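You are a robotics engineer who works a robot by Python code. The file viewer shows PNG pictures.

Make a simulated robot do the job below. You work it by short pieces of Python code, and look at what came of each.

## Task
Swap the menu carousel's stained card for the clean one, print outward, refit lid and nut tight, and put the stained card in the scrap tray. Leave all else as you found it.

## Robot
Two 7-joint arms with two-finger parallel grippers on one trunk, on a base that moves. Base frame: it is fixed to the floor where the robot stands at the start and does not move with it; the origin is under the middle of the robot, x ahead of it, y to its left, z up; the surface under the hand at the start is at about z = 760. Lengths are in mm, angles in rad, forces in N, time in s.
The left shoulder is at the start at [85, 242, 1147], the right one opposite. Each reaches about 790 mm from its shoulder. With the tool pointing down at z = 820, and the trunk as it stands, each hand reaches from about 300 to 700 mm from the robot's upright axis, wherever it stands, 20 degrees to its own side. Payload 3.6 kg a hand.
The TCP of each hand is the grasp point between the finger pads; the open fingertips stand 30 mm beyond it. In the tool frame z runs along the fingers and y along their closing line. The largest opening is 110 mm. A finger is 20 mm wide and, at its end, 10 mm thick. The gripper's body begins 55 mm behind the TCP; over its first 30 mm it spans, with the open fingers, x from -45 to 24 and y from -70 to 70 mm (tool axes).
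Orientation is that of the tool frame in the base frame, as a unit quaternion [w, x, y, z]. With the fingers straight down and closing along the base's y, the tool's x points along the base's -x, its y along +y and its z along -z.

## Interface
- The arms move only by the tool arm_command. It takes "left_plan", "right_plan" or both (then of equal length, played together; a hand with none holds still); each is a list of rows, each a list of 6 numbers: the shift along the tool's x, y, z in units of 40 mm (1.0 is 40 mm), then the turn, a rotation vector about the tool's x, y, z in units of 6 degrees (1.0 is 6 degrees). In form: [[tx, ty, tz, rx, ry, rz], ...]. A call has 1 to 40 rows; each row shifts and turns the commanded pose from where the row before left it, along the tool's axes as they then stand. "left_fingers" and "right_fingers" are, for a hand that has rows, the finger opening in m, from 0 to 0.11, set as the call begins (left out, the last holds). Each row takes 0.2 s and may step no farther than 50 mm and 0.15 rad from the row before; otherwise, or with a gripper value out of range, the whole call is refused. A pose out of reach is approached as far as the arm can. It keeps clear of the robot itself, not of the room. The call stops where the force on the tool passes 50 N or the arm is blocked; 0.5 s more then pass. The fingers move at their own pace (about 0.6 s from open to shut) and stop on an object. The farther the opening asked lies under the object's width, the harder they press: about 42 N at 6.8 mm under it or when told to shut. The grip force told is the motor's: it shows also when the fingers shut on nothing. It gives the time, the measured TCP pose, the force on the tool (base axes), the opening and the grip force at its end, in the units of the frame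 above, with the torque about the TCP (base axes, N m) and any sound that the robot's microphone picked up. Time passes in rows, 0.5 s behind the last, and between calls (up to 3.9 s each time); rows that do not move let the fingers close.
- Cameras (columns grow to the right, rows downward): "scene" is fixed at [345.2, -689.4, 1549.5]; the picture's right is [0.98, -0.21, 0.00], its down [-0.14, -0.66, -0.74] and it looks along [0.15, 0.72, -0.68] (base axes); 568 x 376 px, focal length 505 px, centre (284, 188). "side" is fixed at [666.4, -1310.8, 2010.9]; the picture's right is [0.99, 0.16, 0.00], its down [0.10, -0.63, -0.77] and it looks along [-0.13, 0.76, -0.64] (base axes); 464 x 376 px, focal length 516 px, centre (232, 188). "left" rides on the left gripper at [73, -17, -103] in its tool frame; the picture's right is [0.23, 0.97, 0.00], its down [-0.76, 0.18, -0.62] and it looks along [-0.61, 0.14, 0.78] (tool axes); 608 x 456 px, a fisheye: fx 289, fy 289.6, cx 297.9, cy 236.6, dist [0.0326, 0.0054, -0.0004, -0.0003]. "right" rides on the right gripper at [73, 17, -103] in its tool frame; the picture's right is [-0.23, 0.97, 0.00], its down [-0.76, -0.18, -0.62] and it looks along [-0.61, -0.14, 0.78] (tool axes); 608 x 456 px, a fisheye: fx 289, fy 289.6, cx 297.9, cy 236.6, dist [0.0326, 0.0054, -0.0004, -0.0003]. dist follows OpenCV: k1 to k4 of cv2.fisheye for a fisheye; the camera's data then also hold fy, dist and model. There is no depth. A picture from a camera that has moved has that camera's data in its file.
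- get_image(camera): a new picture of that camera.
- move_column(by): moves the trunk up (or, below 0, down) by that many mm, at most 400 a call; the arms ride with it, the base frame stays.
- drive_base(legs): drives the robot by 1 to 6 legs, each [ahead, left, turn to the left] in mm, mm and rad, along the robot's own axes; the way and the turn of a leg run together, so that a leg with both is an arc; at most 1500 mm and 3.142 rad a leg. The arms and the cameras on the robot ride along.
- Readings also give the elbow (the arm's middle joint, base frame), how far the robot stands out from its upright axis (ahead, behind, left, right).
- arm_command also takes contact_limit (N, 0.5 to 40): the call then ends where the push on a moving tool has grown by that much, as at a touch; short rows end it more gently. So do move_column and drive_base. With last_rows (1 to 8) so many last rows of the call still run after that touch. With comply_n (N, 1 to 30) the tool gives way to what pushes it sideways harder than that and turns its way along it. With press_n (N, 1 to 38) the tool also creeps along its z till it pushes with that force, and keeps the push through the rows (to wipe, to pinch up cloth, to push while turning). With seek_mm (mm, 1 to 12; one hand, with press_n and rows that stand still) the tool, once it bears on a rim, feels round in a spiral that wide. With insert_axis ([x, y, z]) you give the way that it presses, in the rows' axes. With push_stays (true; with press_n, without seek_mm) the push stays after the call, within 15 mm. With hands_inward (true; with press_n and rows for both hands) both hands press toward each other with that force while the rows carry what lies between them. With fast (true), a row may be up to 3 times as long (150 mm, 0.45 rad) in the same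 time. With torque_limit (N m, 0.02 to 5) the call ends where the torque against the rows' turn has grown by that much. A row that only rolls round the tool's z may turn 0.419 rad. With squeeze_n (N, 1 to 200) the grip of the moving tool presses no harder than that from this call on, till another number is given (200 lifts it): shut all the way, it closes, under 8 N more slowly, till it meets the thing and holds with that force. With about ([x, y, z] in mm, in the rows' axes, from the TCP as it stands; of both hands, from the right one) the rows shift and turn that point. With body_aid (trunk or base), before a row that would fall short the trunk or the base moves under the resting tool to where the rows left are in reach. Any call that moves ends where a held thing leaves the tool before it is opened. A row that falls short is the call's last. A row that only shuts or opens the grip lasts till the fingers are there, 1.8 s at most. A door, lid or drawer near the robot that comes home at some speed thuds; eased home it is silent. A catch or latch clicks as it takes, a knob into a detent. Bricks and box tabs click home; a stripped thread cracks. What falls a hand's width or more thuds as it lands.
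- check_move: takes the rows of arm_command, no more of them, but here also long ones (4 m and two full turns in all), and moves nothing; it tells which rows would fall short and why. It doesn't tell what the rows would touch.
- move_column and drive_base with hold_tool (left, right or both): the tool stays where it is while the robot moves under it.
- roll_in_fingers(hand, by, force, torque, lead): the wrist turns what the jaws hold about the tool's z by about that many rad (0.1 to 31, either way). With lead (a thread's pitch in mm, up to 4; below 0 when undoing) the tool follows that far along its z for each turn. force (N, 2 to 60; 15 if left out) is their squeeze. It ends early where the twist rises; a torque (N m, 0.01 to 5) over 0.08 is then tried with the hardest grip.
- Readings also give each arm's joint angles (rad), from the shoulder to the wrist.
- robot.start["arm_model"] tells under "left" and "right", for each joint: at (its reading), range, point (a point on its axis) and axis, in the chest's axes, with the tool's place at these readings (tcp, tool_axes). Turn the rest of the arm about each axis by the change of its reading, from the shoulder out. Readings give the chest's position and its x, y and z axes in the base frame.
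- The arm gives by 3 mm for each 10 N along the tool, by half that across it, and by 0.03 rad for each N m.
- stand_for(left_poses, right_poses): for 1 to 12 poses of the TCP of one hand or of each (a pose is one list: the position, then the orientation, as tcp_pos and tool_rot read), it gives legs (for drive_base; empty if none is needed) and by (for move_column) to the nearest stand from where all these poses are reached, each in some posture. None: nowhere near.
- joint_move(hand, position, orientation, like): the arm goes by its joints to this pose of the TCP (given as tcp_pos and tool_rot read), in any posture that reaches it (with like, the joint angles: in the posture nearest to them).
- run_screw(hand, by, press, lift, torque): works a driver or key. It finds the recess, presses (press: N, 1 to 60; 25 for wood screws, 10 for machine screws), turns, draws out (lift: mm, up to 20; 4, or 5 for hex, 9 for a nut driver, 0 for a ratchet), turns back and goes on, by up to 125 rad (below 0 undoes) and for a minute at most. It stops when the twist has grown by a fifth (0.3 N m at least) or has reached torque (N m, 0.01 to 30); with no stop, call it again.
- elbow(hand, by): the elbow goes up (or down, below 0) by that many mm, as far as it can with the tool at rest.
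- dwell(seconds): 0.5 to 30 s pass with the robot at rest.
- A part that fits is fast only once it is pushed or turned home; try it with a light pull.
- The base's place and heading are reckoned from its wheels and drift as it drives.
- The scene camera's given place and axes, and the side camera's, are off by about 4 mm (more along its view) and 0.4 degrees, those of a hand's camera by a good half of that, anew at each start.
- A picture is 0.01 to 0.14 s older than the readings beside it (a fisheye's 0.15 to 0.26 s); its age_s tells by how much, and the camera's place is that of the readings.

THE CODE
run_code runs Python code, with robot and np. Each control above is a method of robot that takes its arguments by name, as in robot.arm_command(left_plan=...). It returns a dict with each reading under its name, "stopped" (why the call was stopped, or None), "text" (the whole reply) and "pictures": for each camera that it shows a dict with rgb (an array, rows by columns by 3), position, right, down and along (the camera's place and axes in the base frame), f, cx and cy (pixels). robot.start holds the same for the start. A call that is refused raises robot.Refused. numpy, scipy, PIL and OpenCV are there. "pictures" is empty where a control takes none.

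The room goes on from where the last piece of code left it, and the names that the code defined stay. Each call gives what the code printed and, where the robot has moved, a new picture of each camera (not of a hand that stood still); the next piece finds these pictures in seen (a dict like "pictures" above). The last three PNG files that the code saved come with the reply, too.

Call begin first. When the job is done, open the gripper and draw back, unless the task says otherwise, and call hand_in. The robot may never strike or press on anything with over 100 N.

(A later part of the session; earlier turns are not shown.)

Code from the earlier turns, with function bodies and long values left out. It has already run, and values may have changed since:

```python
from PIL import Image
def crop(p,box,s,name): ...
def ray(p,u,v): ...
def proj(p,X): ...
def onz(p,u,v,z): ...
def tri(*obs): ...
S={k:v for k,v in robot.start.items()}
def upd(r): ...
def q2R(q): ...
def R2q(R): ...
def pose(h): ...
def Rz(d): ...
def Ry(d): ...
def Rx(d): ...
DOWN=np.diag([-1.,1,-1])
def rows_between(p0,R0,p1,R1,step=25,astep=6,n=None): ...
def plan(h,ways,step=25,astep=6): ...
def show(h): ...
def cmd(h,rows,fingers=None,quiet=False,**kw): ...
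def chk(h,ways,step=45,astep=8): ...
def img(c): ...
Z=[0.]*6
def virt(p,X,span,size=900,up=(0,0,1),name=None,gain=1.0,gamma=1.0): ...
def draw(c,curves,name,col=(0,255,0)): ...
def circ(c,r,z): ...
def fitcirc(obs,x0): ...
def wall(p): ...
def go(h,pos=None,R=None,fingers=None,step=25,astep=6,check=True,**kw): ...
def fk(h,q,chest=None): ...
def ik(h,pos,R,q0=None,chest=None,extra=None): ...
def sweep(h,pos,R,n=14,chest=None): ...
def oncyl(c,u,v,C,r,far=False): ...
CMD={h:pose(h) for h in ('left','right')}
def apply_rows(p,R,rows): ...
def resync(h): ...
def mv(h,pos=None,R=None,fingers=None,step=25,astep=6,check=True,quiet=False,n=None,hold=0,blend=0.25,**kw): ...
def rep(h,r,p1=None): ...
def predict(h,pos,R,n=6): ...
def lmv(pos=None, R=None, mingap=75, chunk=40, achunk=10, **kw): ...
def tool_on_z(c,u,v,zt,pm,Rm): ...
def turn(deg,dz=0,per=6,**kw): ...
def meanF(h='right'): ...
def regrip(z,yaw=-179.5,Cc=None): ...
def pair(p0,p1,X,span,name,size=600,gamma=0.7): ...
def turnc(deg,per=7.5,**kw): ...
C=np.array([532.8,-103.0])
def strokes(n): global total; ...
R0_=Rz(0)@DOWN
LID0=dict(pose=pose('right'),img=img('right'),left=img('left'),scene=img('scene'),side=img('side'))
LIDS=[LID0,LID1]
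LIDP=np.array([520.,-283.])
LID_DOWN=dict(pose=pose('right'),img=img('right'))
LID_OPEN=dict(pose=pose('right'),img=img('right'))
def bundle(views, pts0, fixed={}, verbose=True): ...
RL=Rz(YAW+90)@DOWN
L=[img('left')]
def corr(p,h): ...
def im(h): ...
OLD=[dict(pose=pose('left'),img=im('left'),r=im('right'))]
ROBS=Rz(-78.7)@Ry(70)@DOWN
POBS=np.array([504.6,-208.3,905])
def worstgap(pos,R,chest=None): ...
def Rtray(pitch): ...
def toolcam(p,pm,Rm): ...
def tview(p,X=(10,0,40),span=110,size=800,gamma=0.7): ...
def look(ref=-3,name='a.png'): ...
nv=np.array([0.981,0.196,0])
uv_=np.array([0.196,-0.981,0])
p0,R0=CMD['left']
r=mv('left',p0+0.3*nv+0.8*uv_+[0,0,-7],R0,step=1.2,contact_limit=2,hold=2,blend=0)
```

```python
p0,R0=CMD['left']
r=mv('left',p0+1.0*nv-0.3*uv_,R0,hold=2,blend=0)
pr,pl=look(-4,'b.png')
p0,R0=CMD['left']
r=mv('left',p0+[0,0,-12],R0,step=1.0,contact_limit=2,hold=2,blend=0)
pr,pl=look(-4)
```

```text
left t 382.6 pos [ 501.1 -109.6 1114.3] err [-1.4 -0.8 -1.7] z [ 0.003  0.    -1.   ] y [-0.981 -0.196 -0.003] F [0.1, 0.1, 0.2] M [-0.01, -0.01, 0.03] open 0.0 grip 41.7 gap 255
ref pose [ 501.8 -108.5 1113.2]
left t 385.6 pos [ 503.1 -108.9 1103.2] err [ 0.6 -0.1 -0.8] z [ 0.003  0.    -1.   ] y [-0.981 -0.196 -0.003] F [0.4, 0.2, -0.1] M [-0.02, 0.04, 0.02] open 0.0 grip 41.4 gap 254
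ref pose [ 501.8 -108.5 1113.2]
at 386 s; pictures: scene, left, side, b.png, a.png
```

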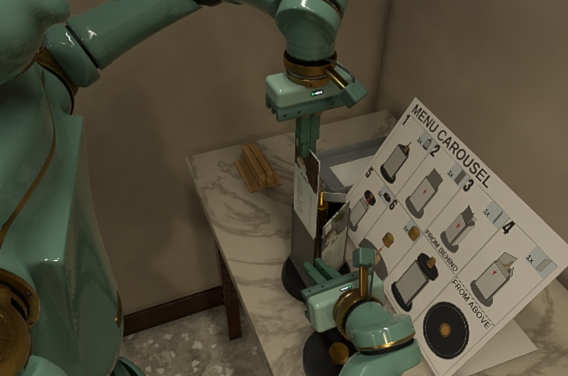

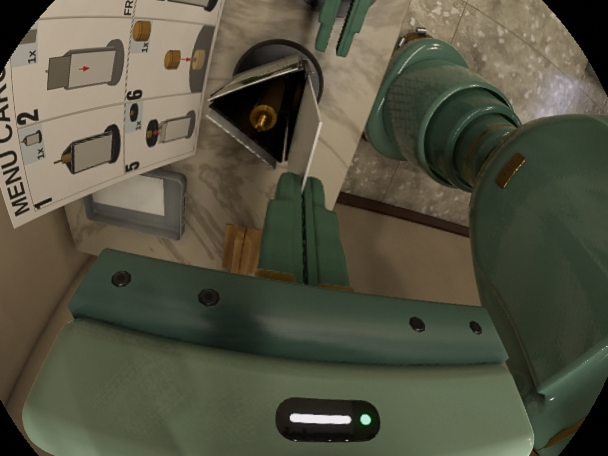

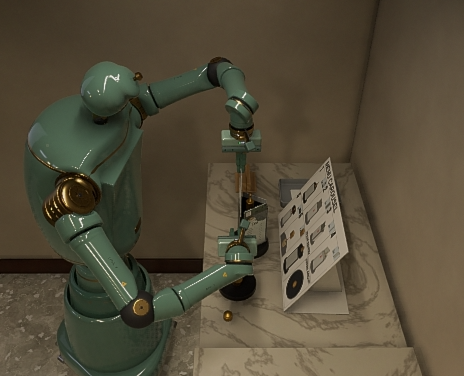

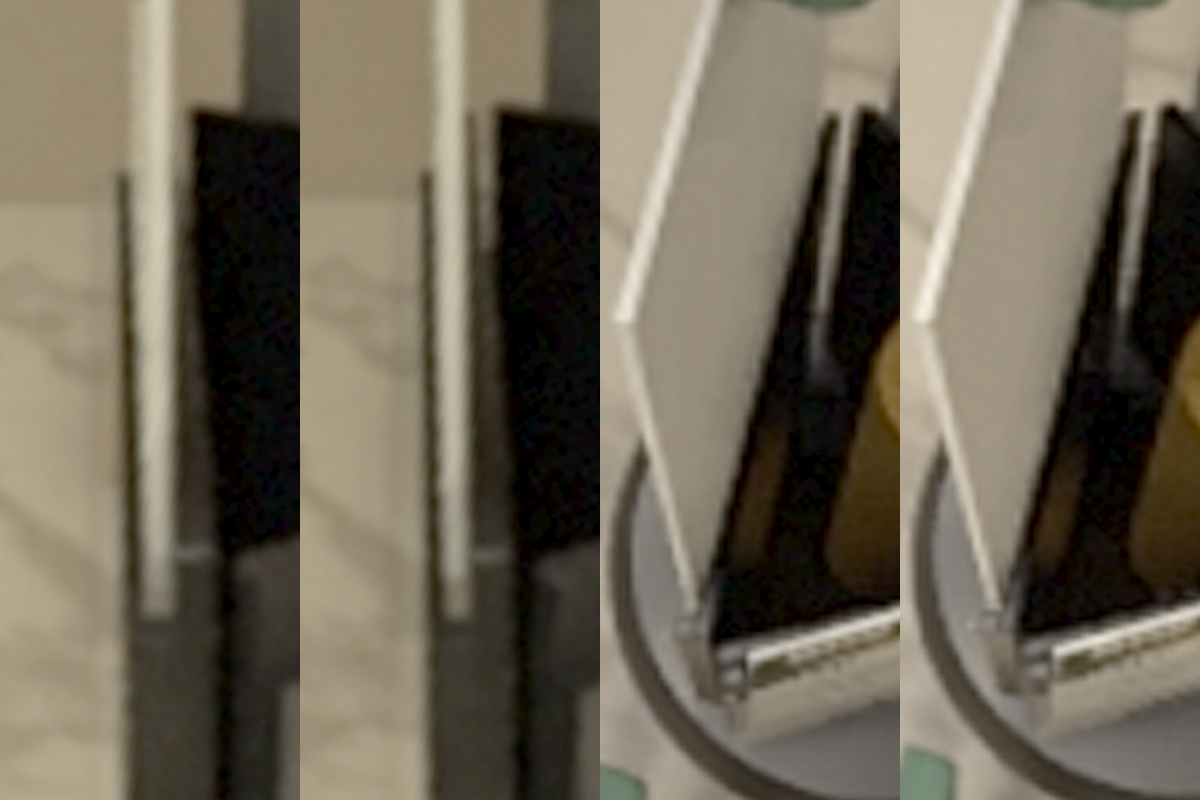

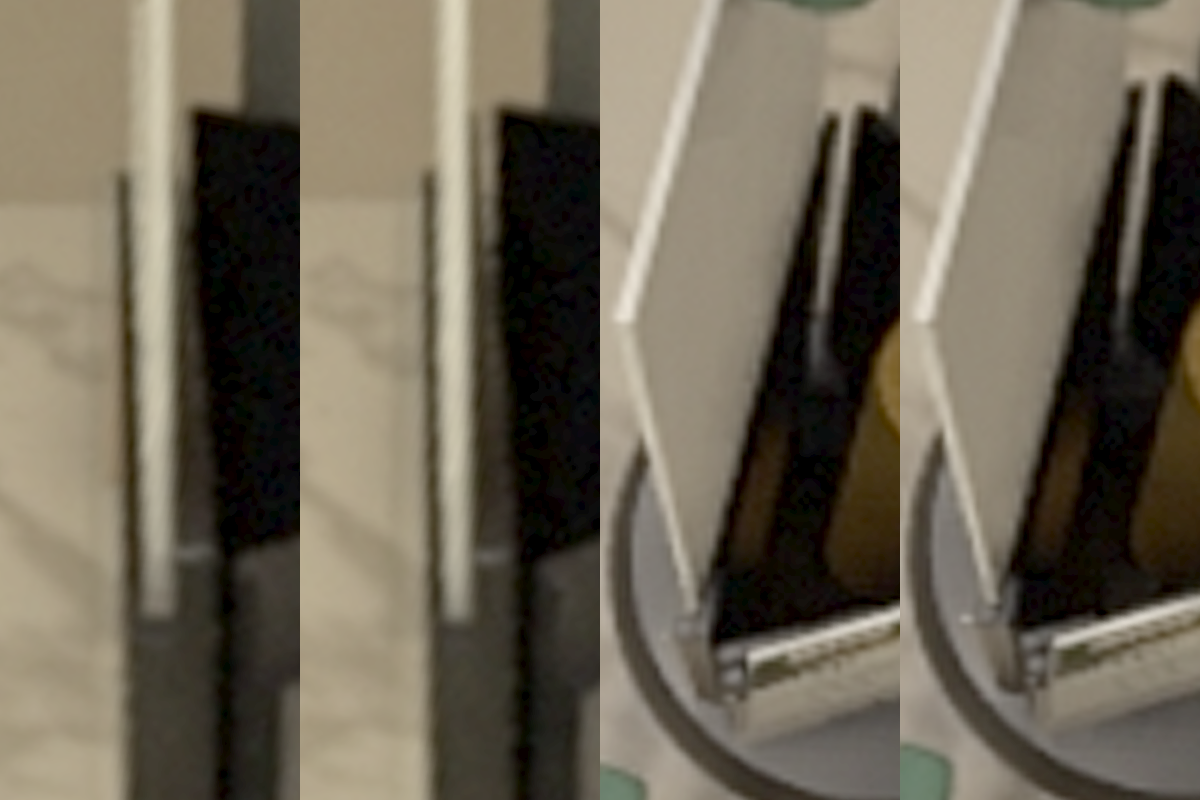

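```python
r=mv('left',[502.3,-108.7,1075],R0,step=2,contact_limit=3,hold=1)
pr,pl=look(2,'b.png')
assert not r['stopped']
mv('right',POBS+[10,-80,10],ROBS,step=15)
mv('right',POBS+[0,-110,40],ROBS,step=15)
r=mv('left',[502.3,-108.7,1020],R0,step=3,contact_limit=3,hold=1)
if not r['stopped']: r=mv('left',[502.3,-108.7,978],R0,step=3,contact_limit=3,hold=1)
if not r['stopped']: r=mv('left',[502.3,-108.7,966],R0,step=1,contact_limit=2.5,hold=1)
a=tview(OLD[0]['img']);b=tview(im('left'))
Image.fromarray(np.hstack([a['rgb'],b['rgb']])).save('a.png')
```

```text
left t 389.1 pos [ 501.9 -109.3 1075.9] err [-0.4 -0.6  0.9] z [ 0.003  0.    -1.   ] y [-0.981 -0.196 -0.003] F [0.1, -0.4, 0.7] M [0.0, -0.03, -0.02] open 0.0 grip 41.5 gap 251
ref pose [ 501.8 -109.5 1090.6]
right t 390.7 pos [ 514.3 -287.6  916.7] err [-0.3  0.7  1.7] z [-0.186  0.919 -0.347] y [ 0.981  0.196 -0.004] F [-0.9, -0.9, -0.4] M [-0.02, 0.0, -0.03] open 10.0 grip 0.1 
right t 391.7 pos [ 504.6 -319.   945.4] err [ 0.  -0.7  0.4] z [-0.181  0.922 -0.341] y [0.981 0.193 0.001] F [0.9, 0.0, -0.1] M [-0.02, 0.01, 0.01] open 10.0 grip 0.0 
left t 395.9 pos [ 501.1 -109.3 1018.4] err [-1.2 -0.6 -1.6] z [ 0.003  0.    -1.   ] y [-0.981 -0.196 -0.003] F [-0.3, -0.1, 0.1] M [0.04, 0.01, 0.01] open 0.0 grip 41.5 gap 251
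left t 399.1 pos [ 502.5 -108.5  978.4] err [0.2 0.2 0.4] z [ 0.002 -0.001 -1.   ] y [-0.981 -0.196 -0.001] F [0.2, 0.4, -0.1] M [0.01, 0.03, 0.01] open 0.0 grip 41.7 gap 247
left t 402.1 pos [ 502.2 -109.7  968.6] err [-0.1 -1.   2.6] z [ 0.003  0.    -1.   ] y [-0.981 -0.196 -0.003] F [0.3, 0.6, 1.5] M [0.06, 0.07, 0.03] open 0.0 grip 41.4 gap 250
     ["stopped in row 12 (left hand): the force on the tool changed by as much as was asked; the commanded pose now lies on the row's line, as far along as the tool got"]
at 402 s; pictures: scene, right, left, side, b.png, a.png
```

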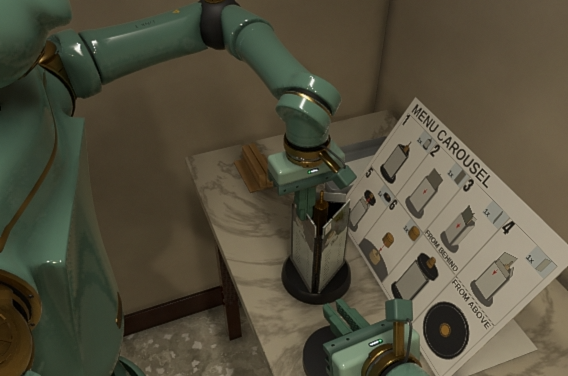

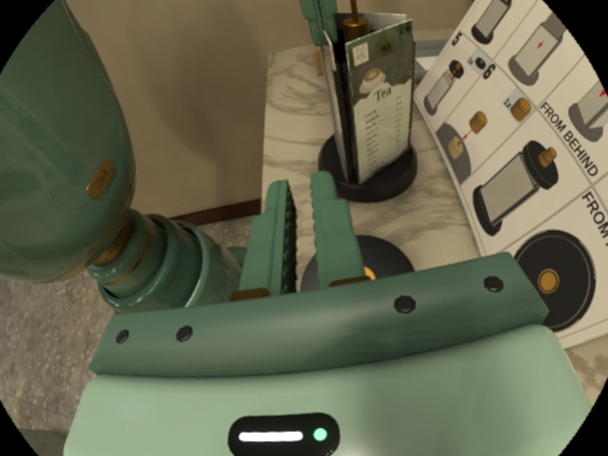

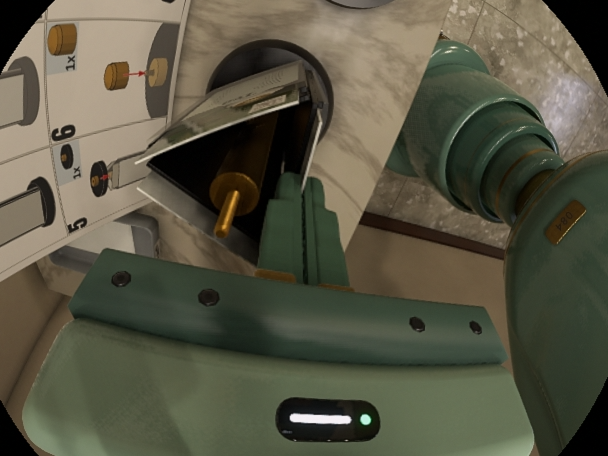

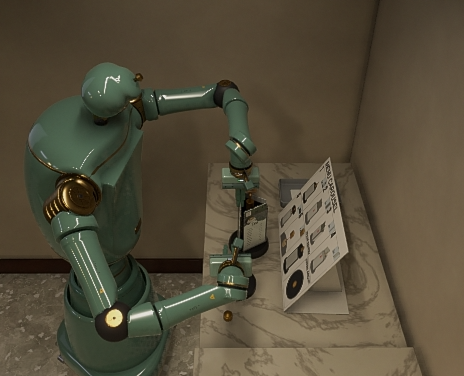

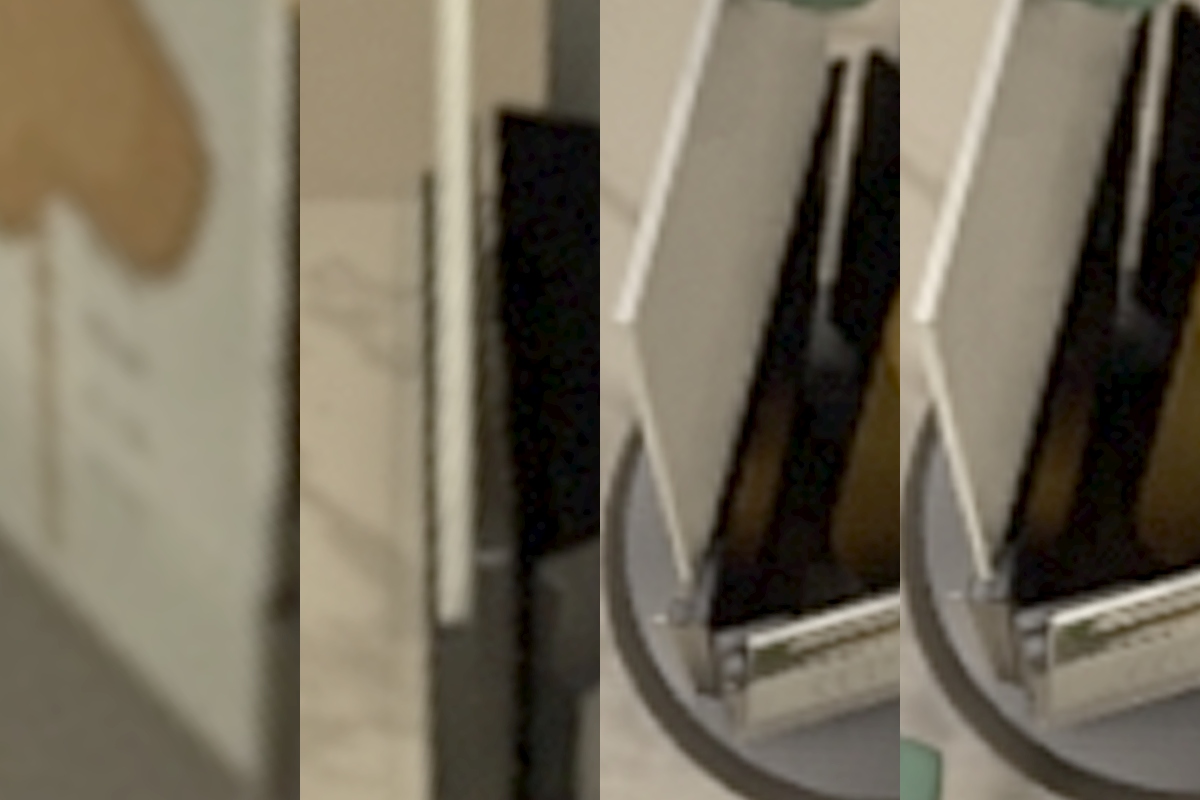

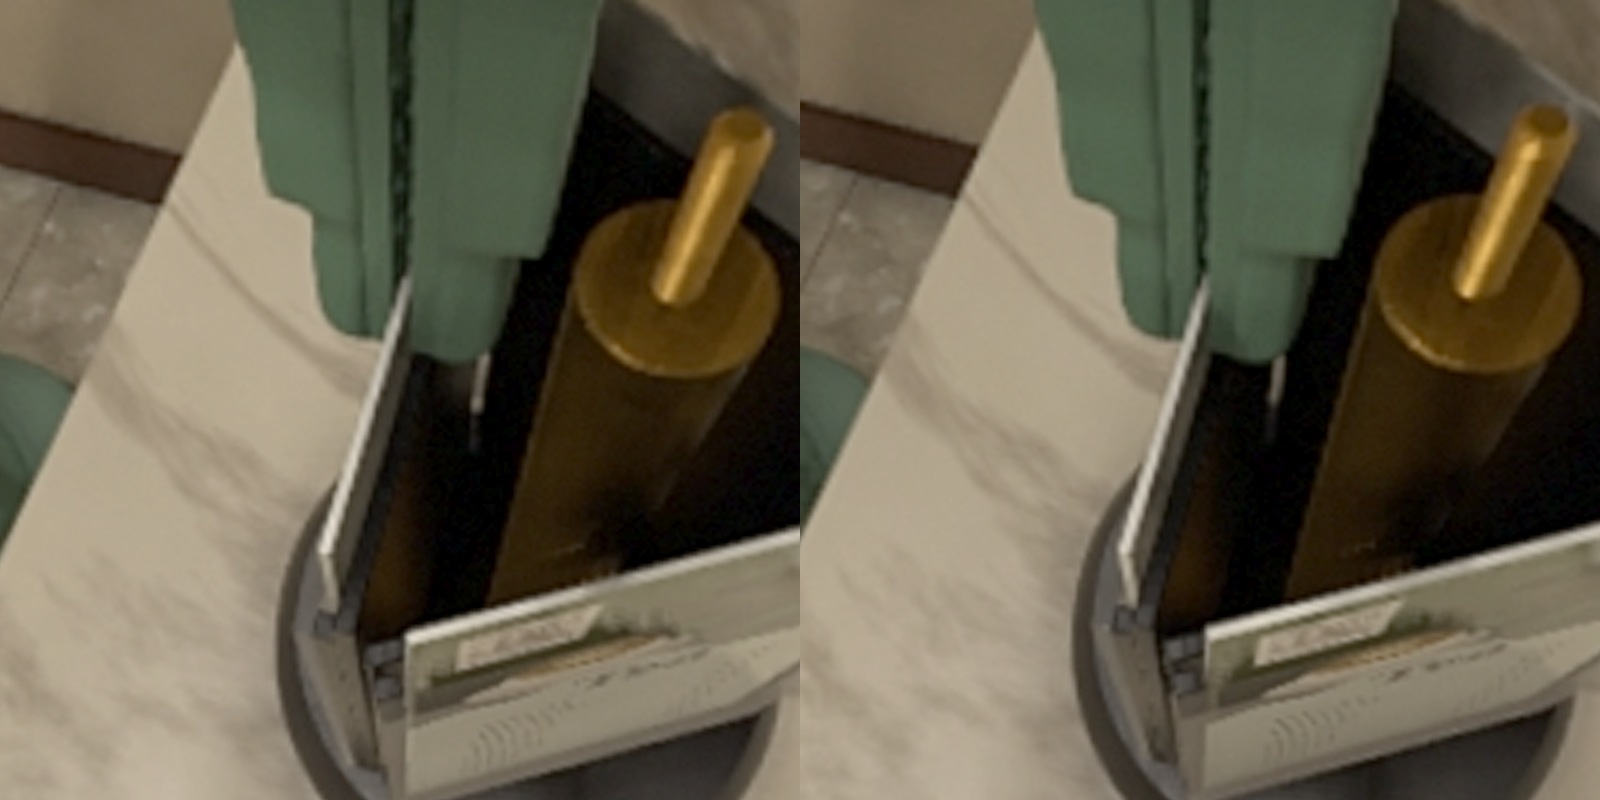

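```python
cmd('left',[Z]*3,fingers=8,quiet=True)
r=mv('left',[502.3,-108.7,1000],R0,step=4,contact_limit=3)
r=mv('left',[502.3,-108.7,1060],R0,step=15,fingers=60,hold=1)
p=im('left')
pair(corr(L[1],'left'),p,[520,-103,950],140,'a.png',gamma=0.6,size=700)
lmv([520,20,1080],Rz(60)@DOWN,mingap=75,achunk=15)
lmv([560,20,1060],Rz(0)@DOWN,mingap=75,achunk=15)
p=im('left');virt(p,[540,-90,880],240,name='b.png',gamma=0.7)
```

```text
left t 404.9 pos [ 502.2 -108.6 1001.6] err [-0.1  0.1  1.6] z [ 0.001  0.002 -1.   ] y [-0.981 -0.196 -0.002] F [0.1, -0.5, -0.5] M [0.01, 0.04, -0.04] open 8.2 grip 0.1 gap 245
left t 406.1 pos [ 502.  -107.4 1058.5] err [-0.3  1.3 -1.5] z [ 0.001  0.002 -1.   ] y [-0.981 -0.196 -0.002] F [0.6, -0.1, 0.0] M [-0.01, -0.01, -0.01] open 60.2 grip 0.1 gap 249
left t 409.6 pos [ 520.5   21.3 1078.9] err [ 0.5  1.3 -1.1] z [-0.003 -0.002 -1.   ] y [-0.864  0.504  0.002] F [0.1, -1.0, -0.2] M [-0.02, -0.03, 0.01] open 60.2 grip 0.1 gap 153
left t 413.7 pos [ 558.9   21.3 1059.4] err [-1.1  1.3 -0.6] z [ 0.002 -0.004 -1.   ] y [-0.004  1.    -0.004] F [-0.9, 0.1, 1.4] M [-0.02, 0.01, 0.0] open 60.2 grip 0.0 gap 177
at 414 s; pictures: scene, left, side, a.png, b.png
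```

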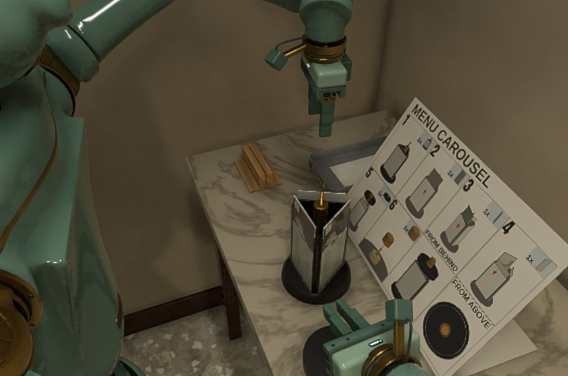

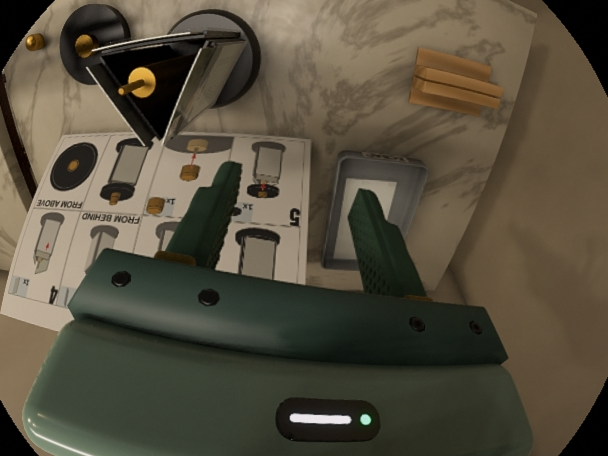

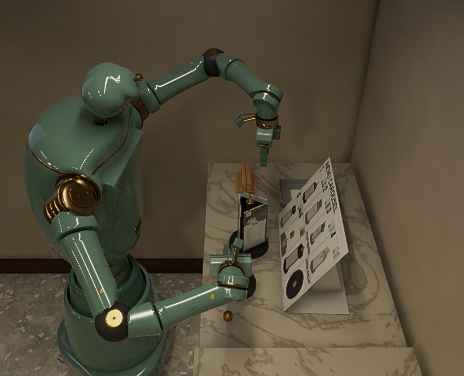

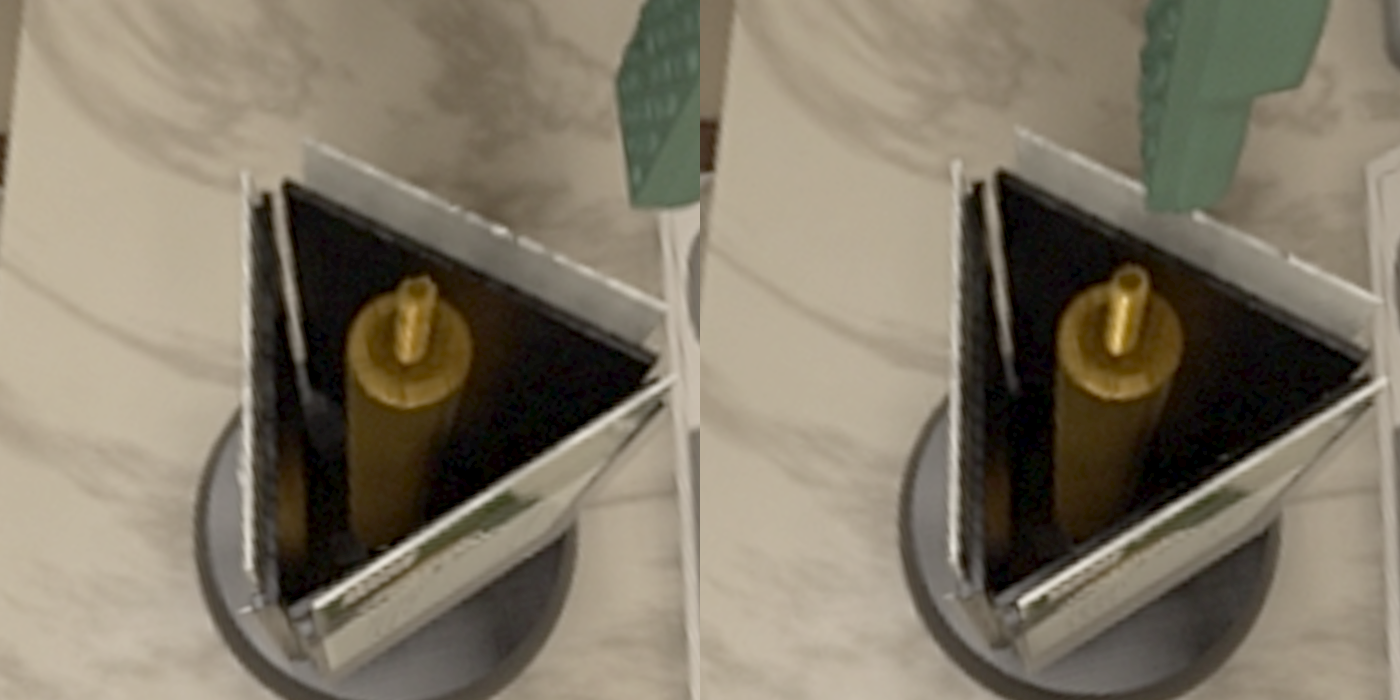

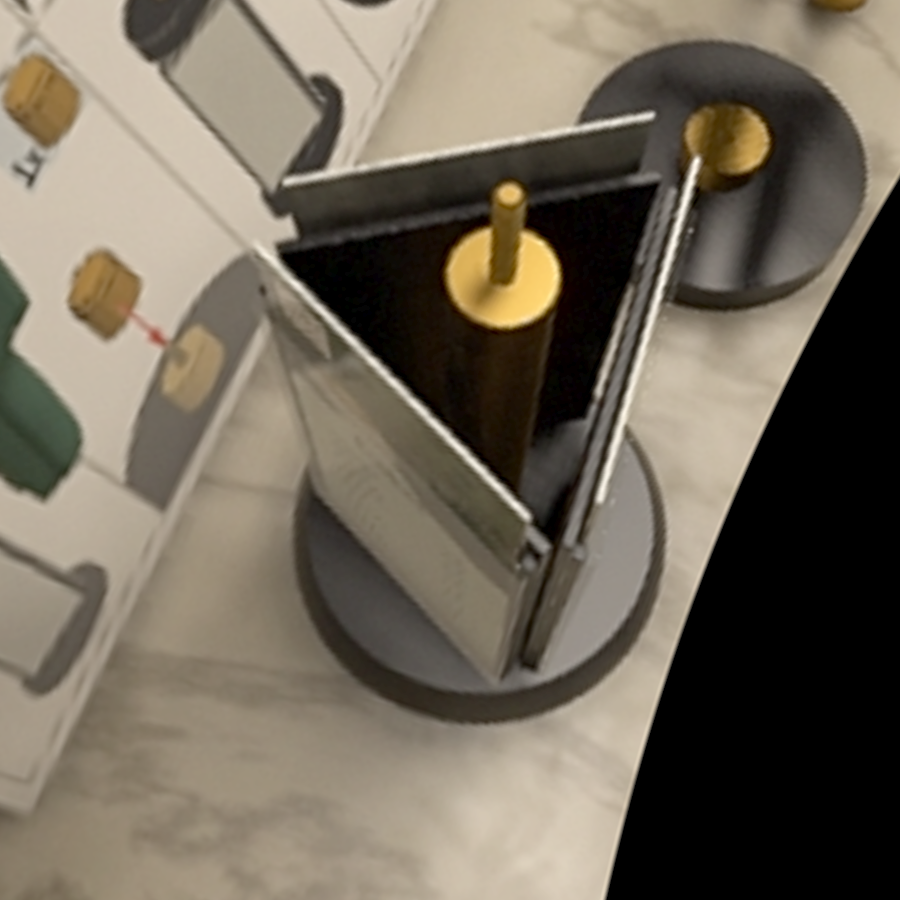

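```python
lmv([450,20,1130],Rz(5)@Ry(-8)@DOWN,mingap=75,fingers=10)
lmv([378,15,1150],Rz(5)@Ry(-17)@DOWN,mingap=75)
mv('right',[515,-300,960],Rz(-40)@Ry(35)@DOWN,astep=6)
mv('right',[*LIDP,900],R0_,astep=6,fingers=50)
print(S['right_joint angles'],S['right_elbow'])
pL,RLid=LID_OPEN['pose'];print(pL,LID_DOWN['pose'][0])
mv('right',[521.5,-283,835],R0_,step=10)
mv('right',[521.5,-283,810.5],R0_,step=3,contact_limit=3,hold=1)
def rview(p,X=(0,0,25),span=130,size=700,gamma=0.7):
    q=dict(TCR);q['rgb']=p['rgb'];return virt(q,X,span,size=size,up=(0,0,-1),gamma=gamma)
TCR=toolcam(corr(LID_OPEN['img'],'right'),*LID_OPEN['pose'])
def rpair(p0,p1,name,**kw):
    Image.fromarray(np.hstack([rview(p0,**kw)['rgb'],rview(p1,**kw)['rgb']])).save(name)
p=img('right');rpair(LID_OPEN['img'],p,'a.png')
```

```text
left t 417.0 pos [ 449.1   17.5 1127.9] err [-0.9 -2.5 -2.1] z [ 0.135  0.014 -0.991] y [-0.088  0.996  0.002] F [0.4, -0.6, -0.6] M [0.03, -0.01, 0.0] open 9.5 grip 0.1 gap 120
left t 418.8 pos [ 378.2   16.1 1149.8] err [ 0.2  1.1 -0.2] z [ 0.288  0.028 -0.957] y [-0.087  0.996  0.003] F [-0.1, 0.1, 0.9] M [-0.05, 0.01, -0.01] open 9.5 grip 0.1 gap 101
right t 421.0 pos [ 513.8 -299.6  960.4] err [-1.2  0.4  0.4] z [-0.435  0.372 -0.82 ] y [0.647 0.763 0.004] F [-0.7, 0.1, 0.0] M [-0.02, 0.01, 0.02] open 10.0 grip 0.1 
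right t 423.2 pos [ 520.2 -283.   900.6] err [0.2 0.  0.6] z [-0.002 -0.002 -1.   ] y [-0.002  1.    -0.002] F [-1.0, -1.2, 0.3] M [0.01, 0.02, 0.01] open 50.0 grip 0.0 
[1.674, 0.499, -1.651, 1.733, -2.206, 1.766, -2.454] [400.1, -544.8, 1121.9]
[ 522.  -282.5  807.1] [ 521.8 -282.9  809.3]
right t 425.0 pos [ 520.  -282.7  833.6] err [-1.5  0.3 -1.4] z [-0.004  0.    -1.   ] y [0. 1. 0.] F [0.4, -0.7, 0.3] M [-0.03, 0.02, 0.01] open 50.0 grip 0.1 
right t 427.4 pos [ 521.3 -283.1  811. ] err [-0.2 -0.1  0.5] z [-0.004  0.    -1.   ] y [0. 1. 0.] F [-0.1, -0.6, -0.2] M [0.01, -0.04, -0.03] open 50.0 grip 0.1
at 427 s; pictures: scene, right, left, side, a.png
```

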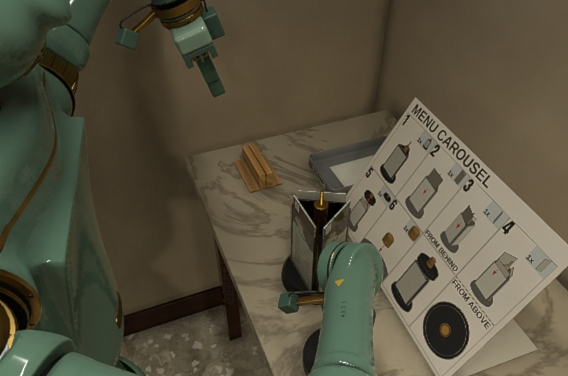

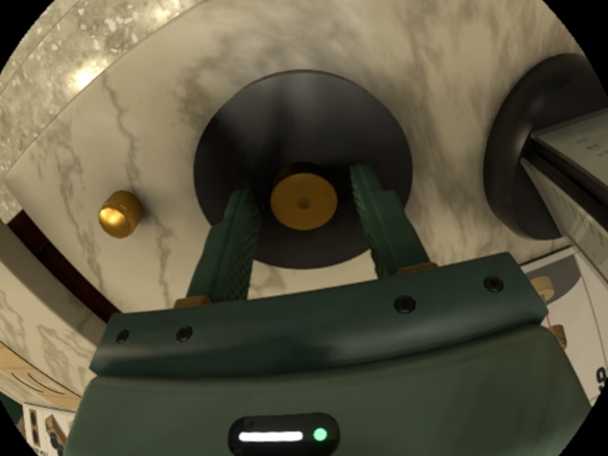

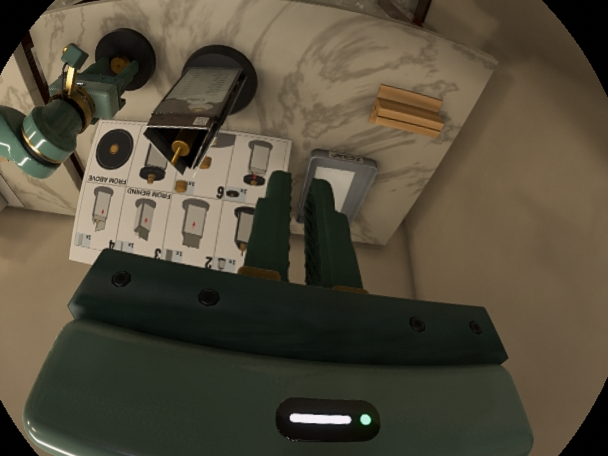

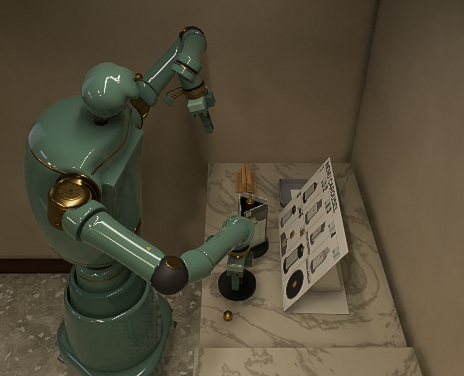

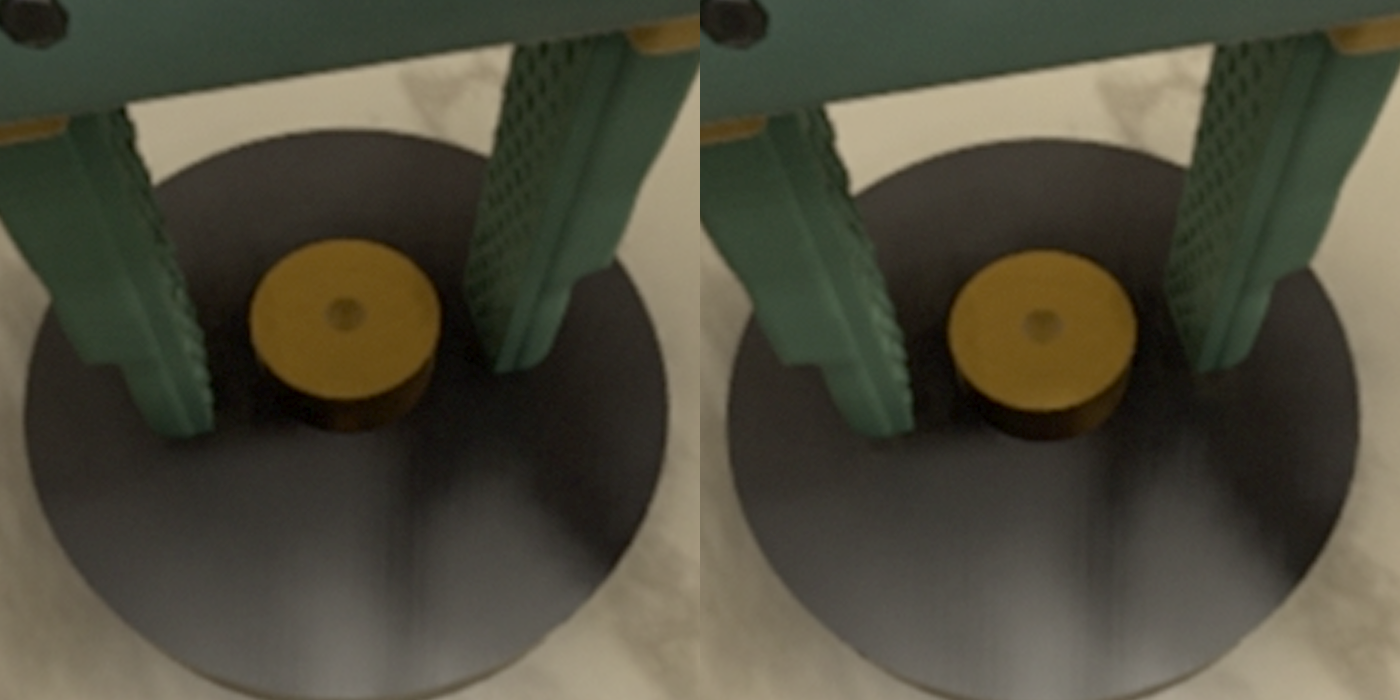

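```python
p0,R0=CMD['right']
mv('right',p0+[0,0,-1.2],R0,contact_limit=3)
r=cmd('right',[Z]*7,fingers=0,squeeze_n=30,quiet=True);rep('right',r)
mv('right',[521,-283,840],R0_,step=4,contact_limit=6)
rpair(LID0['img'],img('right'),'a.png')
mv('right',[521,-283,1060],R0_,step=18)
mv('right',[533,-103,1060],R0_,step=15)
mv('right',[533,-103,1040],R0_,step=4,contact_limit=3)
mv('right',[533,-103,1026],R0_,step=2,contact_limit=3,hold=2)
p=img('right');pl=im('left')
print(LIDS[3]['pose'][0])
rpair(LIDS[3]['img'],p,'b.png',X=(0,0,230),span=260)
virt(pl,[*C,965],150,name='c.png',gamma=0.6)
```

```text
right t 428.0 pos [ 522.6 -283.6  810.2] err [ 1.1 -0.6  0.8] z [-0.004  0.    -1.   ] y [0. 1. 0.] F [-0.3, -0.9, 0.1] M [0.03, 0.04, 0.0] open 50.0 grip 0.1 
right t 430.2 pos [ 522.5 -283.3  809.9]  z [-0.004 -0.002 -1.   ] y [-0.     1.    -0.002] F [0.2, -0.7, -0.2] M [0.01, -0.03, 0.03] open 30.8 grip 25.0 
right t 432.2 pos [ 520.1 -282.9  839.1] err [-0.9  0.1 -0.9] z [-0.004 -0.002 -1.   ] y [-0.     1.    -0.002] F [0.5, 0.9, -1.6] M [0.0, 0.0, 0.01] open 30.8 grip 25.7 
right t 435.3 pos [ 519.2 -284.1 1060.8] err [-1.8 -1.1  0.8] z [-0.004 -0.002 -1.   ] y [-0.     1.    -0.002] F [0.5, 0.0, -1.4] M [0.0, 0.04, -0.02] open 30.8 grip 25.0 
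right t 438.4 pos [ 532.1 -101.7 1060.6] err [-0.9  1.3  0.6] z [ 0.002  0.002 -1.   ] y [-0.     1.     0.002] F [-0.4, 1.0, -1.7] M [0.01, 0.01, -0.02] open 30.8 grip 25.7 
right t 439.9 pos [ 531.7 -103.5 1038.8] err [-1.3 -0.5 -1.2] z [ 0.002  0.002 -1.   ] y [0.002 1.    0.002] F [0.4, -0.4, -1.4] M [0.0, 0.01, -0.02] open 30.8 grip 25.0 
right t 441.9 pos [ 531.5 -104.5 1024.8] err [-1.5 -1.5 -1.2] z [ 0.002  0.002 -1.   ] y [-0.     1.     0.002] F [0.1, 0.2, -1.9] M [-0.02, -0.01, -0.03] open 30.8 grip 24.5 
[ 532.7 -103.6 1025.9]
at 442 s; pictures: scene, right, side, a.png, b.png, c.png
```

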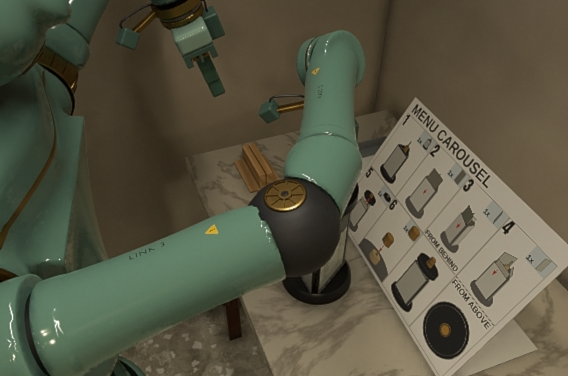

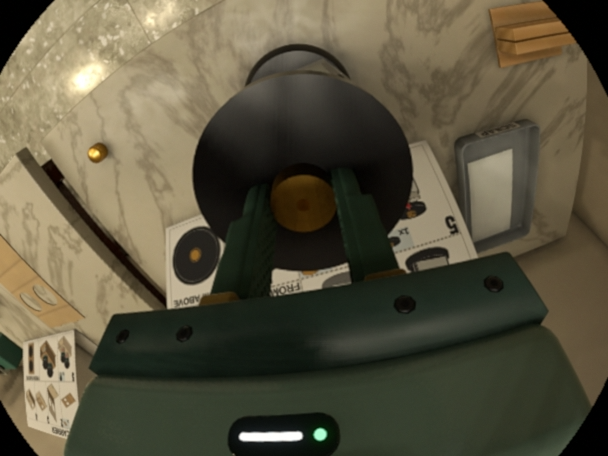

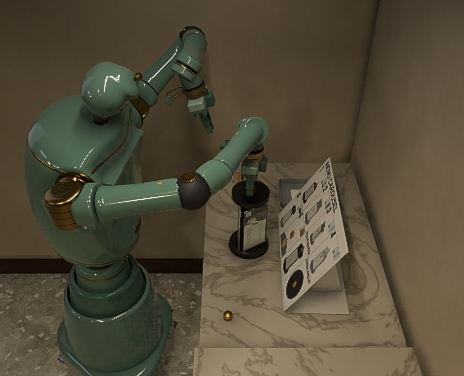

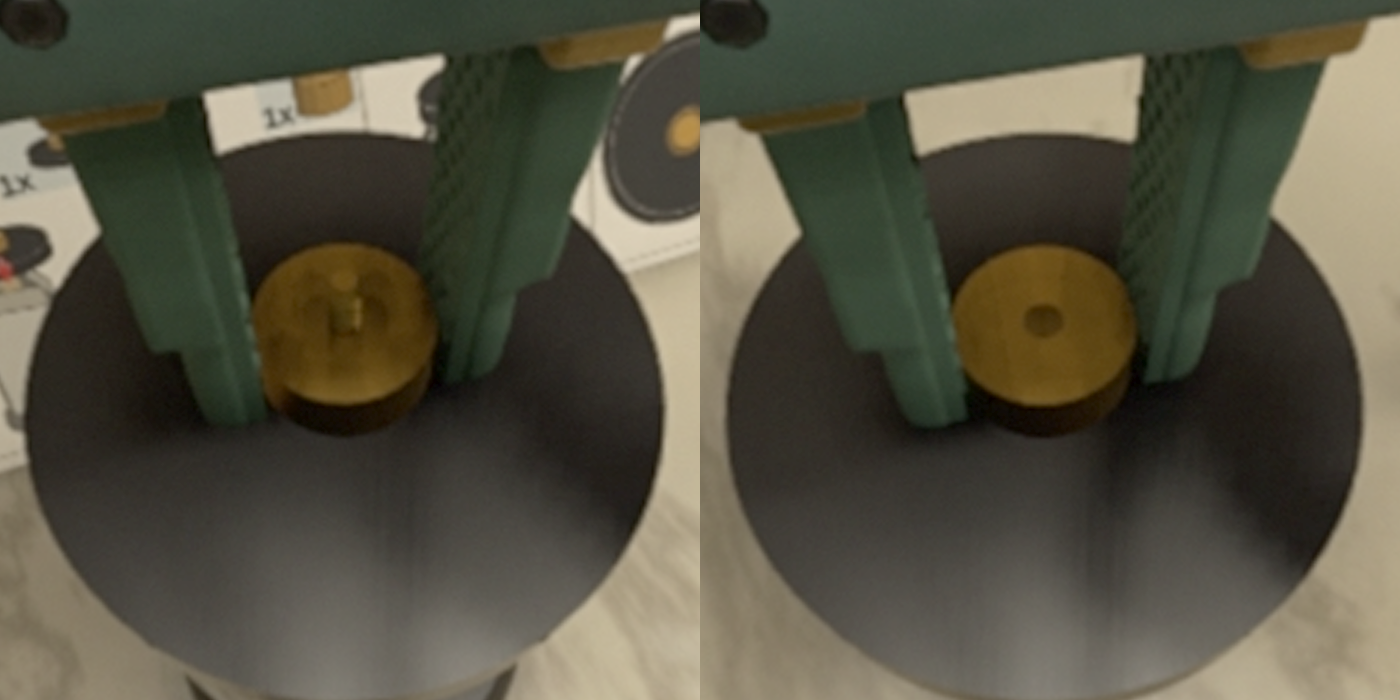

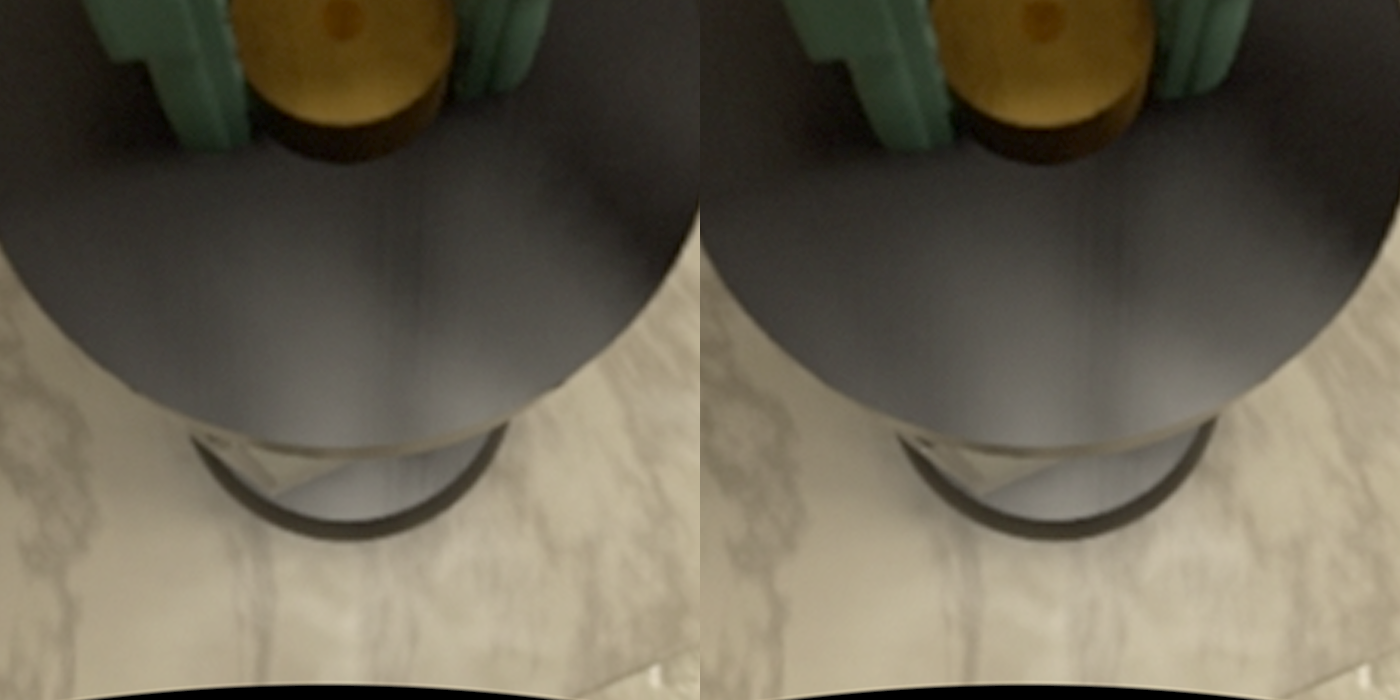

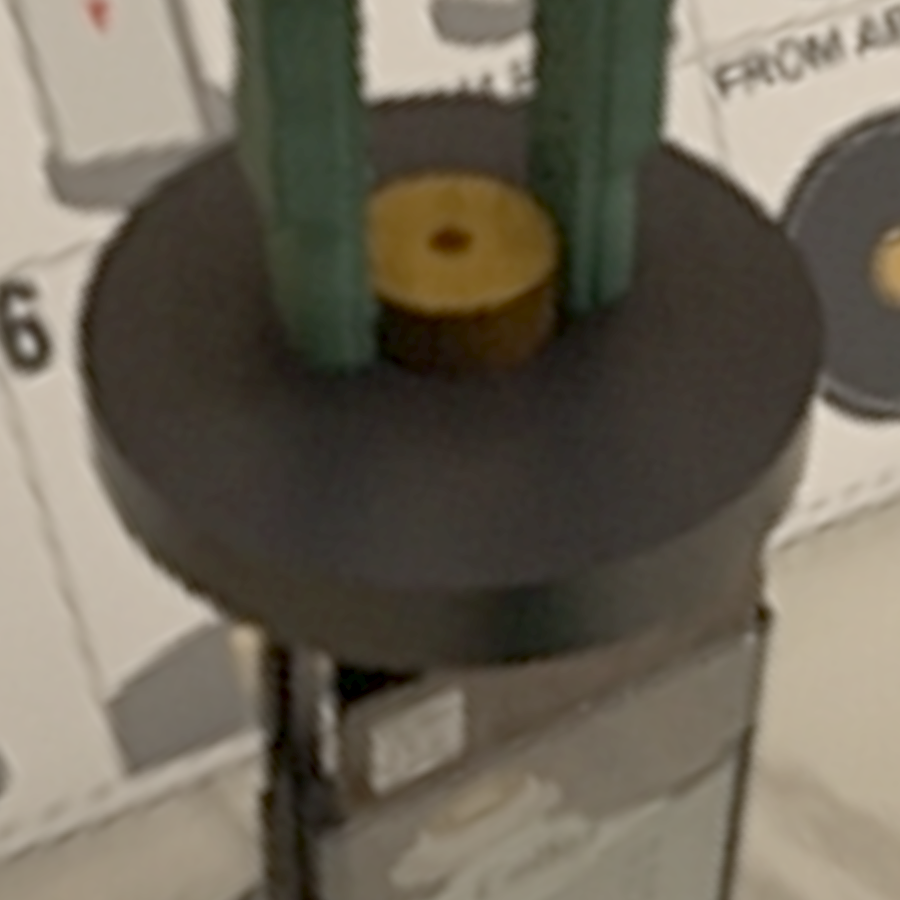

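```python
p0,R0=CMD['right']
mv('right',p0+[1.0,1.0,-2],R0,hold=2,blend=0)
p0,R0=CMD['right']
r=mv('right',p0+[0,0,-14],R0,step=1,contact_limit=3,hold=1)
pl=im('left');virt(pl,[*C,965],150,name='c.png',gamma=0.6)
```

```text
right t 442.6 pos [ 533.7 -102.  1022.6] err [ 0.1  0.4 -1.1] z [ 0.002  0.002 -1.   ] y [-0.     1.     0.002] F [-0.1, 0.4, -1.6] M [-0.03, 0.01, 0.05] open 30.8 grip 25.3 
right t 444.5 pos [ 534.8 -101.  1021.2] err [ 1.2  1.4 11.5] z [ 0.002  0.002 -1.   ] y [-0.     1.     0.002] F [0.9, 0.0, -0.3] M [0.0, 0.01, -0.02] open 30.8 grip 25.3 
     ["stopped in row 7 (right hand): the force on the tool changed by as much as was asked; the commanded pose now lies on the row's line, as far along as the tool got"]
at 444 s; pictures: scene, right, side, c.png
```

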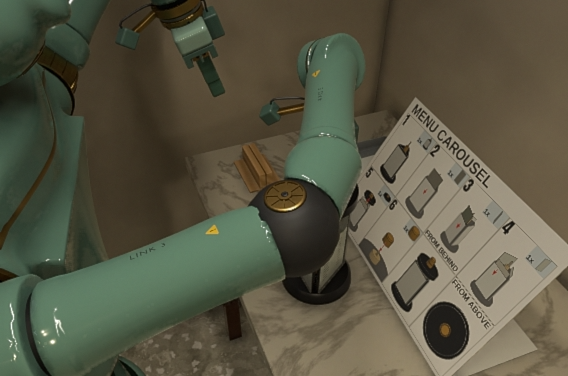

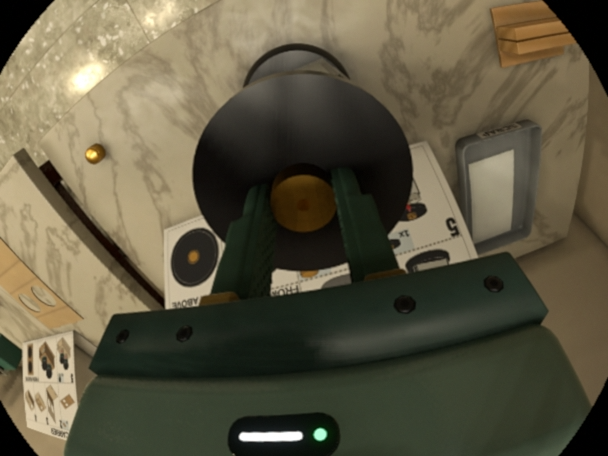

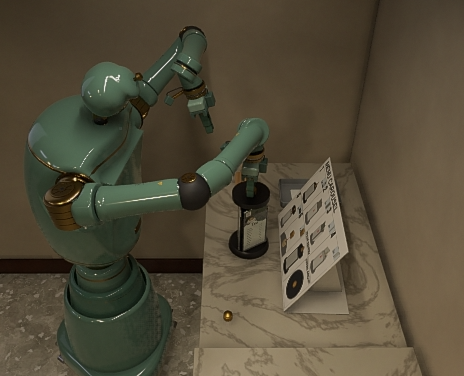

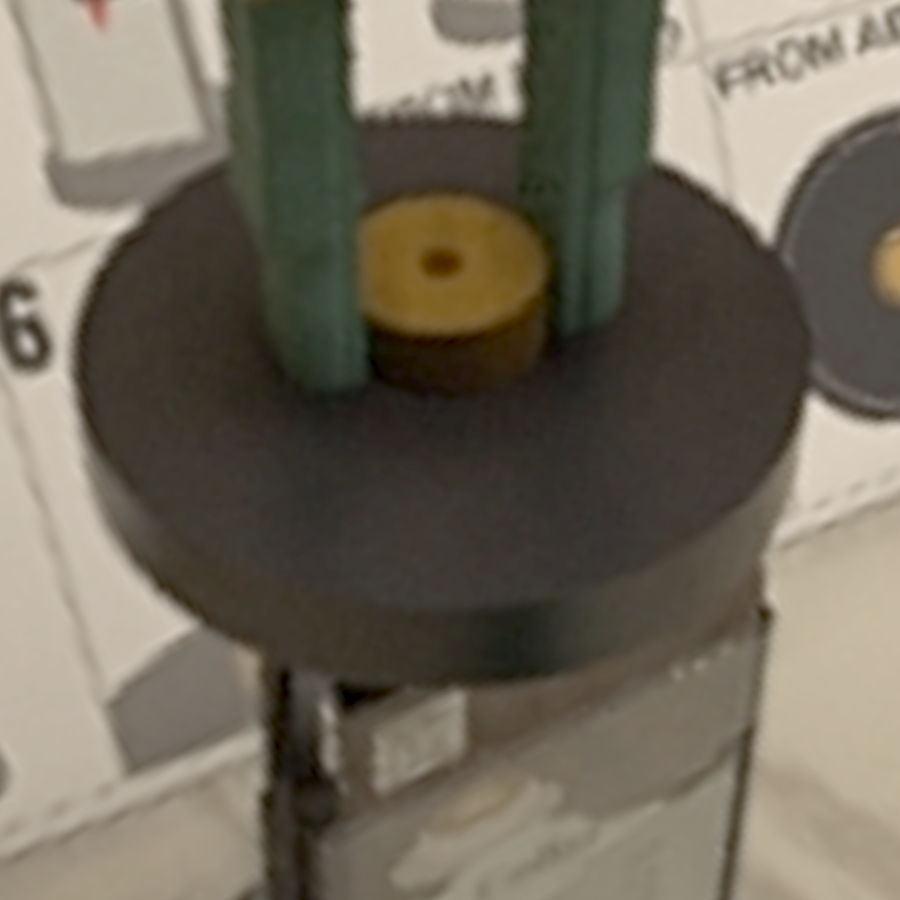

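```python
p0,R0=CMD['right']
mv('right',p0+[-1.3,-1.5,0.5],R0,hold=1,blend=0)
r=cmd('right',[Z]*5,press_n=5,seek_mm=3,quiet=True);rep('right',r);resync('right')
pl=im('left');virt(pl,[*C,965],150,name='c.png',gamma=0.6)
```

```text
right t 444.9 pos [ 532.  -102.5 1022. ] err [-1.5  0.   0.3] z [ 0.002  0.004 -1.   ] y [0.002 1.    0.004] F [0.9, -0.1, -2.3] M [-0.01, 0.03, -0.01] open 30.8 grip 25.4 
right t 455.6 pos [ 534.  -104.8  991.3]  z [-0.002  0.012 -1.   ] y [-0.006  1.     0.012] F [-2.4, 3.8, -0.1] M [0.03, 0.03, 0.03] open 30.8 grip 24.9 
     ['the right tool went since the first touch: [1.4, -1.3, 0.1]', 'stopped in row 5 (right hand): it sank and bears again, or is held from two sides; the commanded pose is now the measured one']
at 456 s; pictures: scene, right, side, c.png
```

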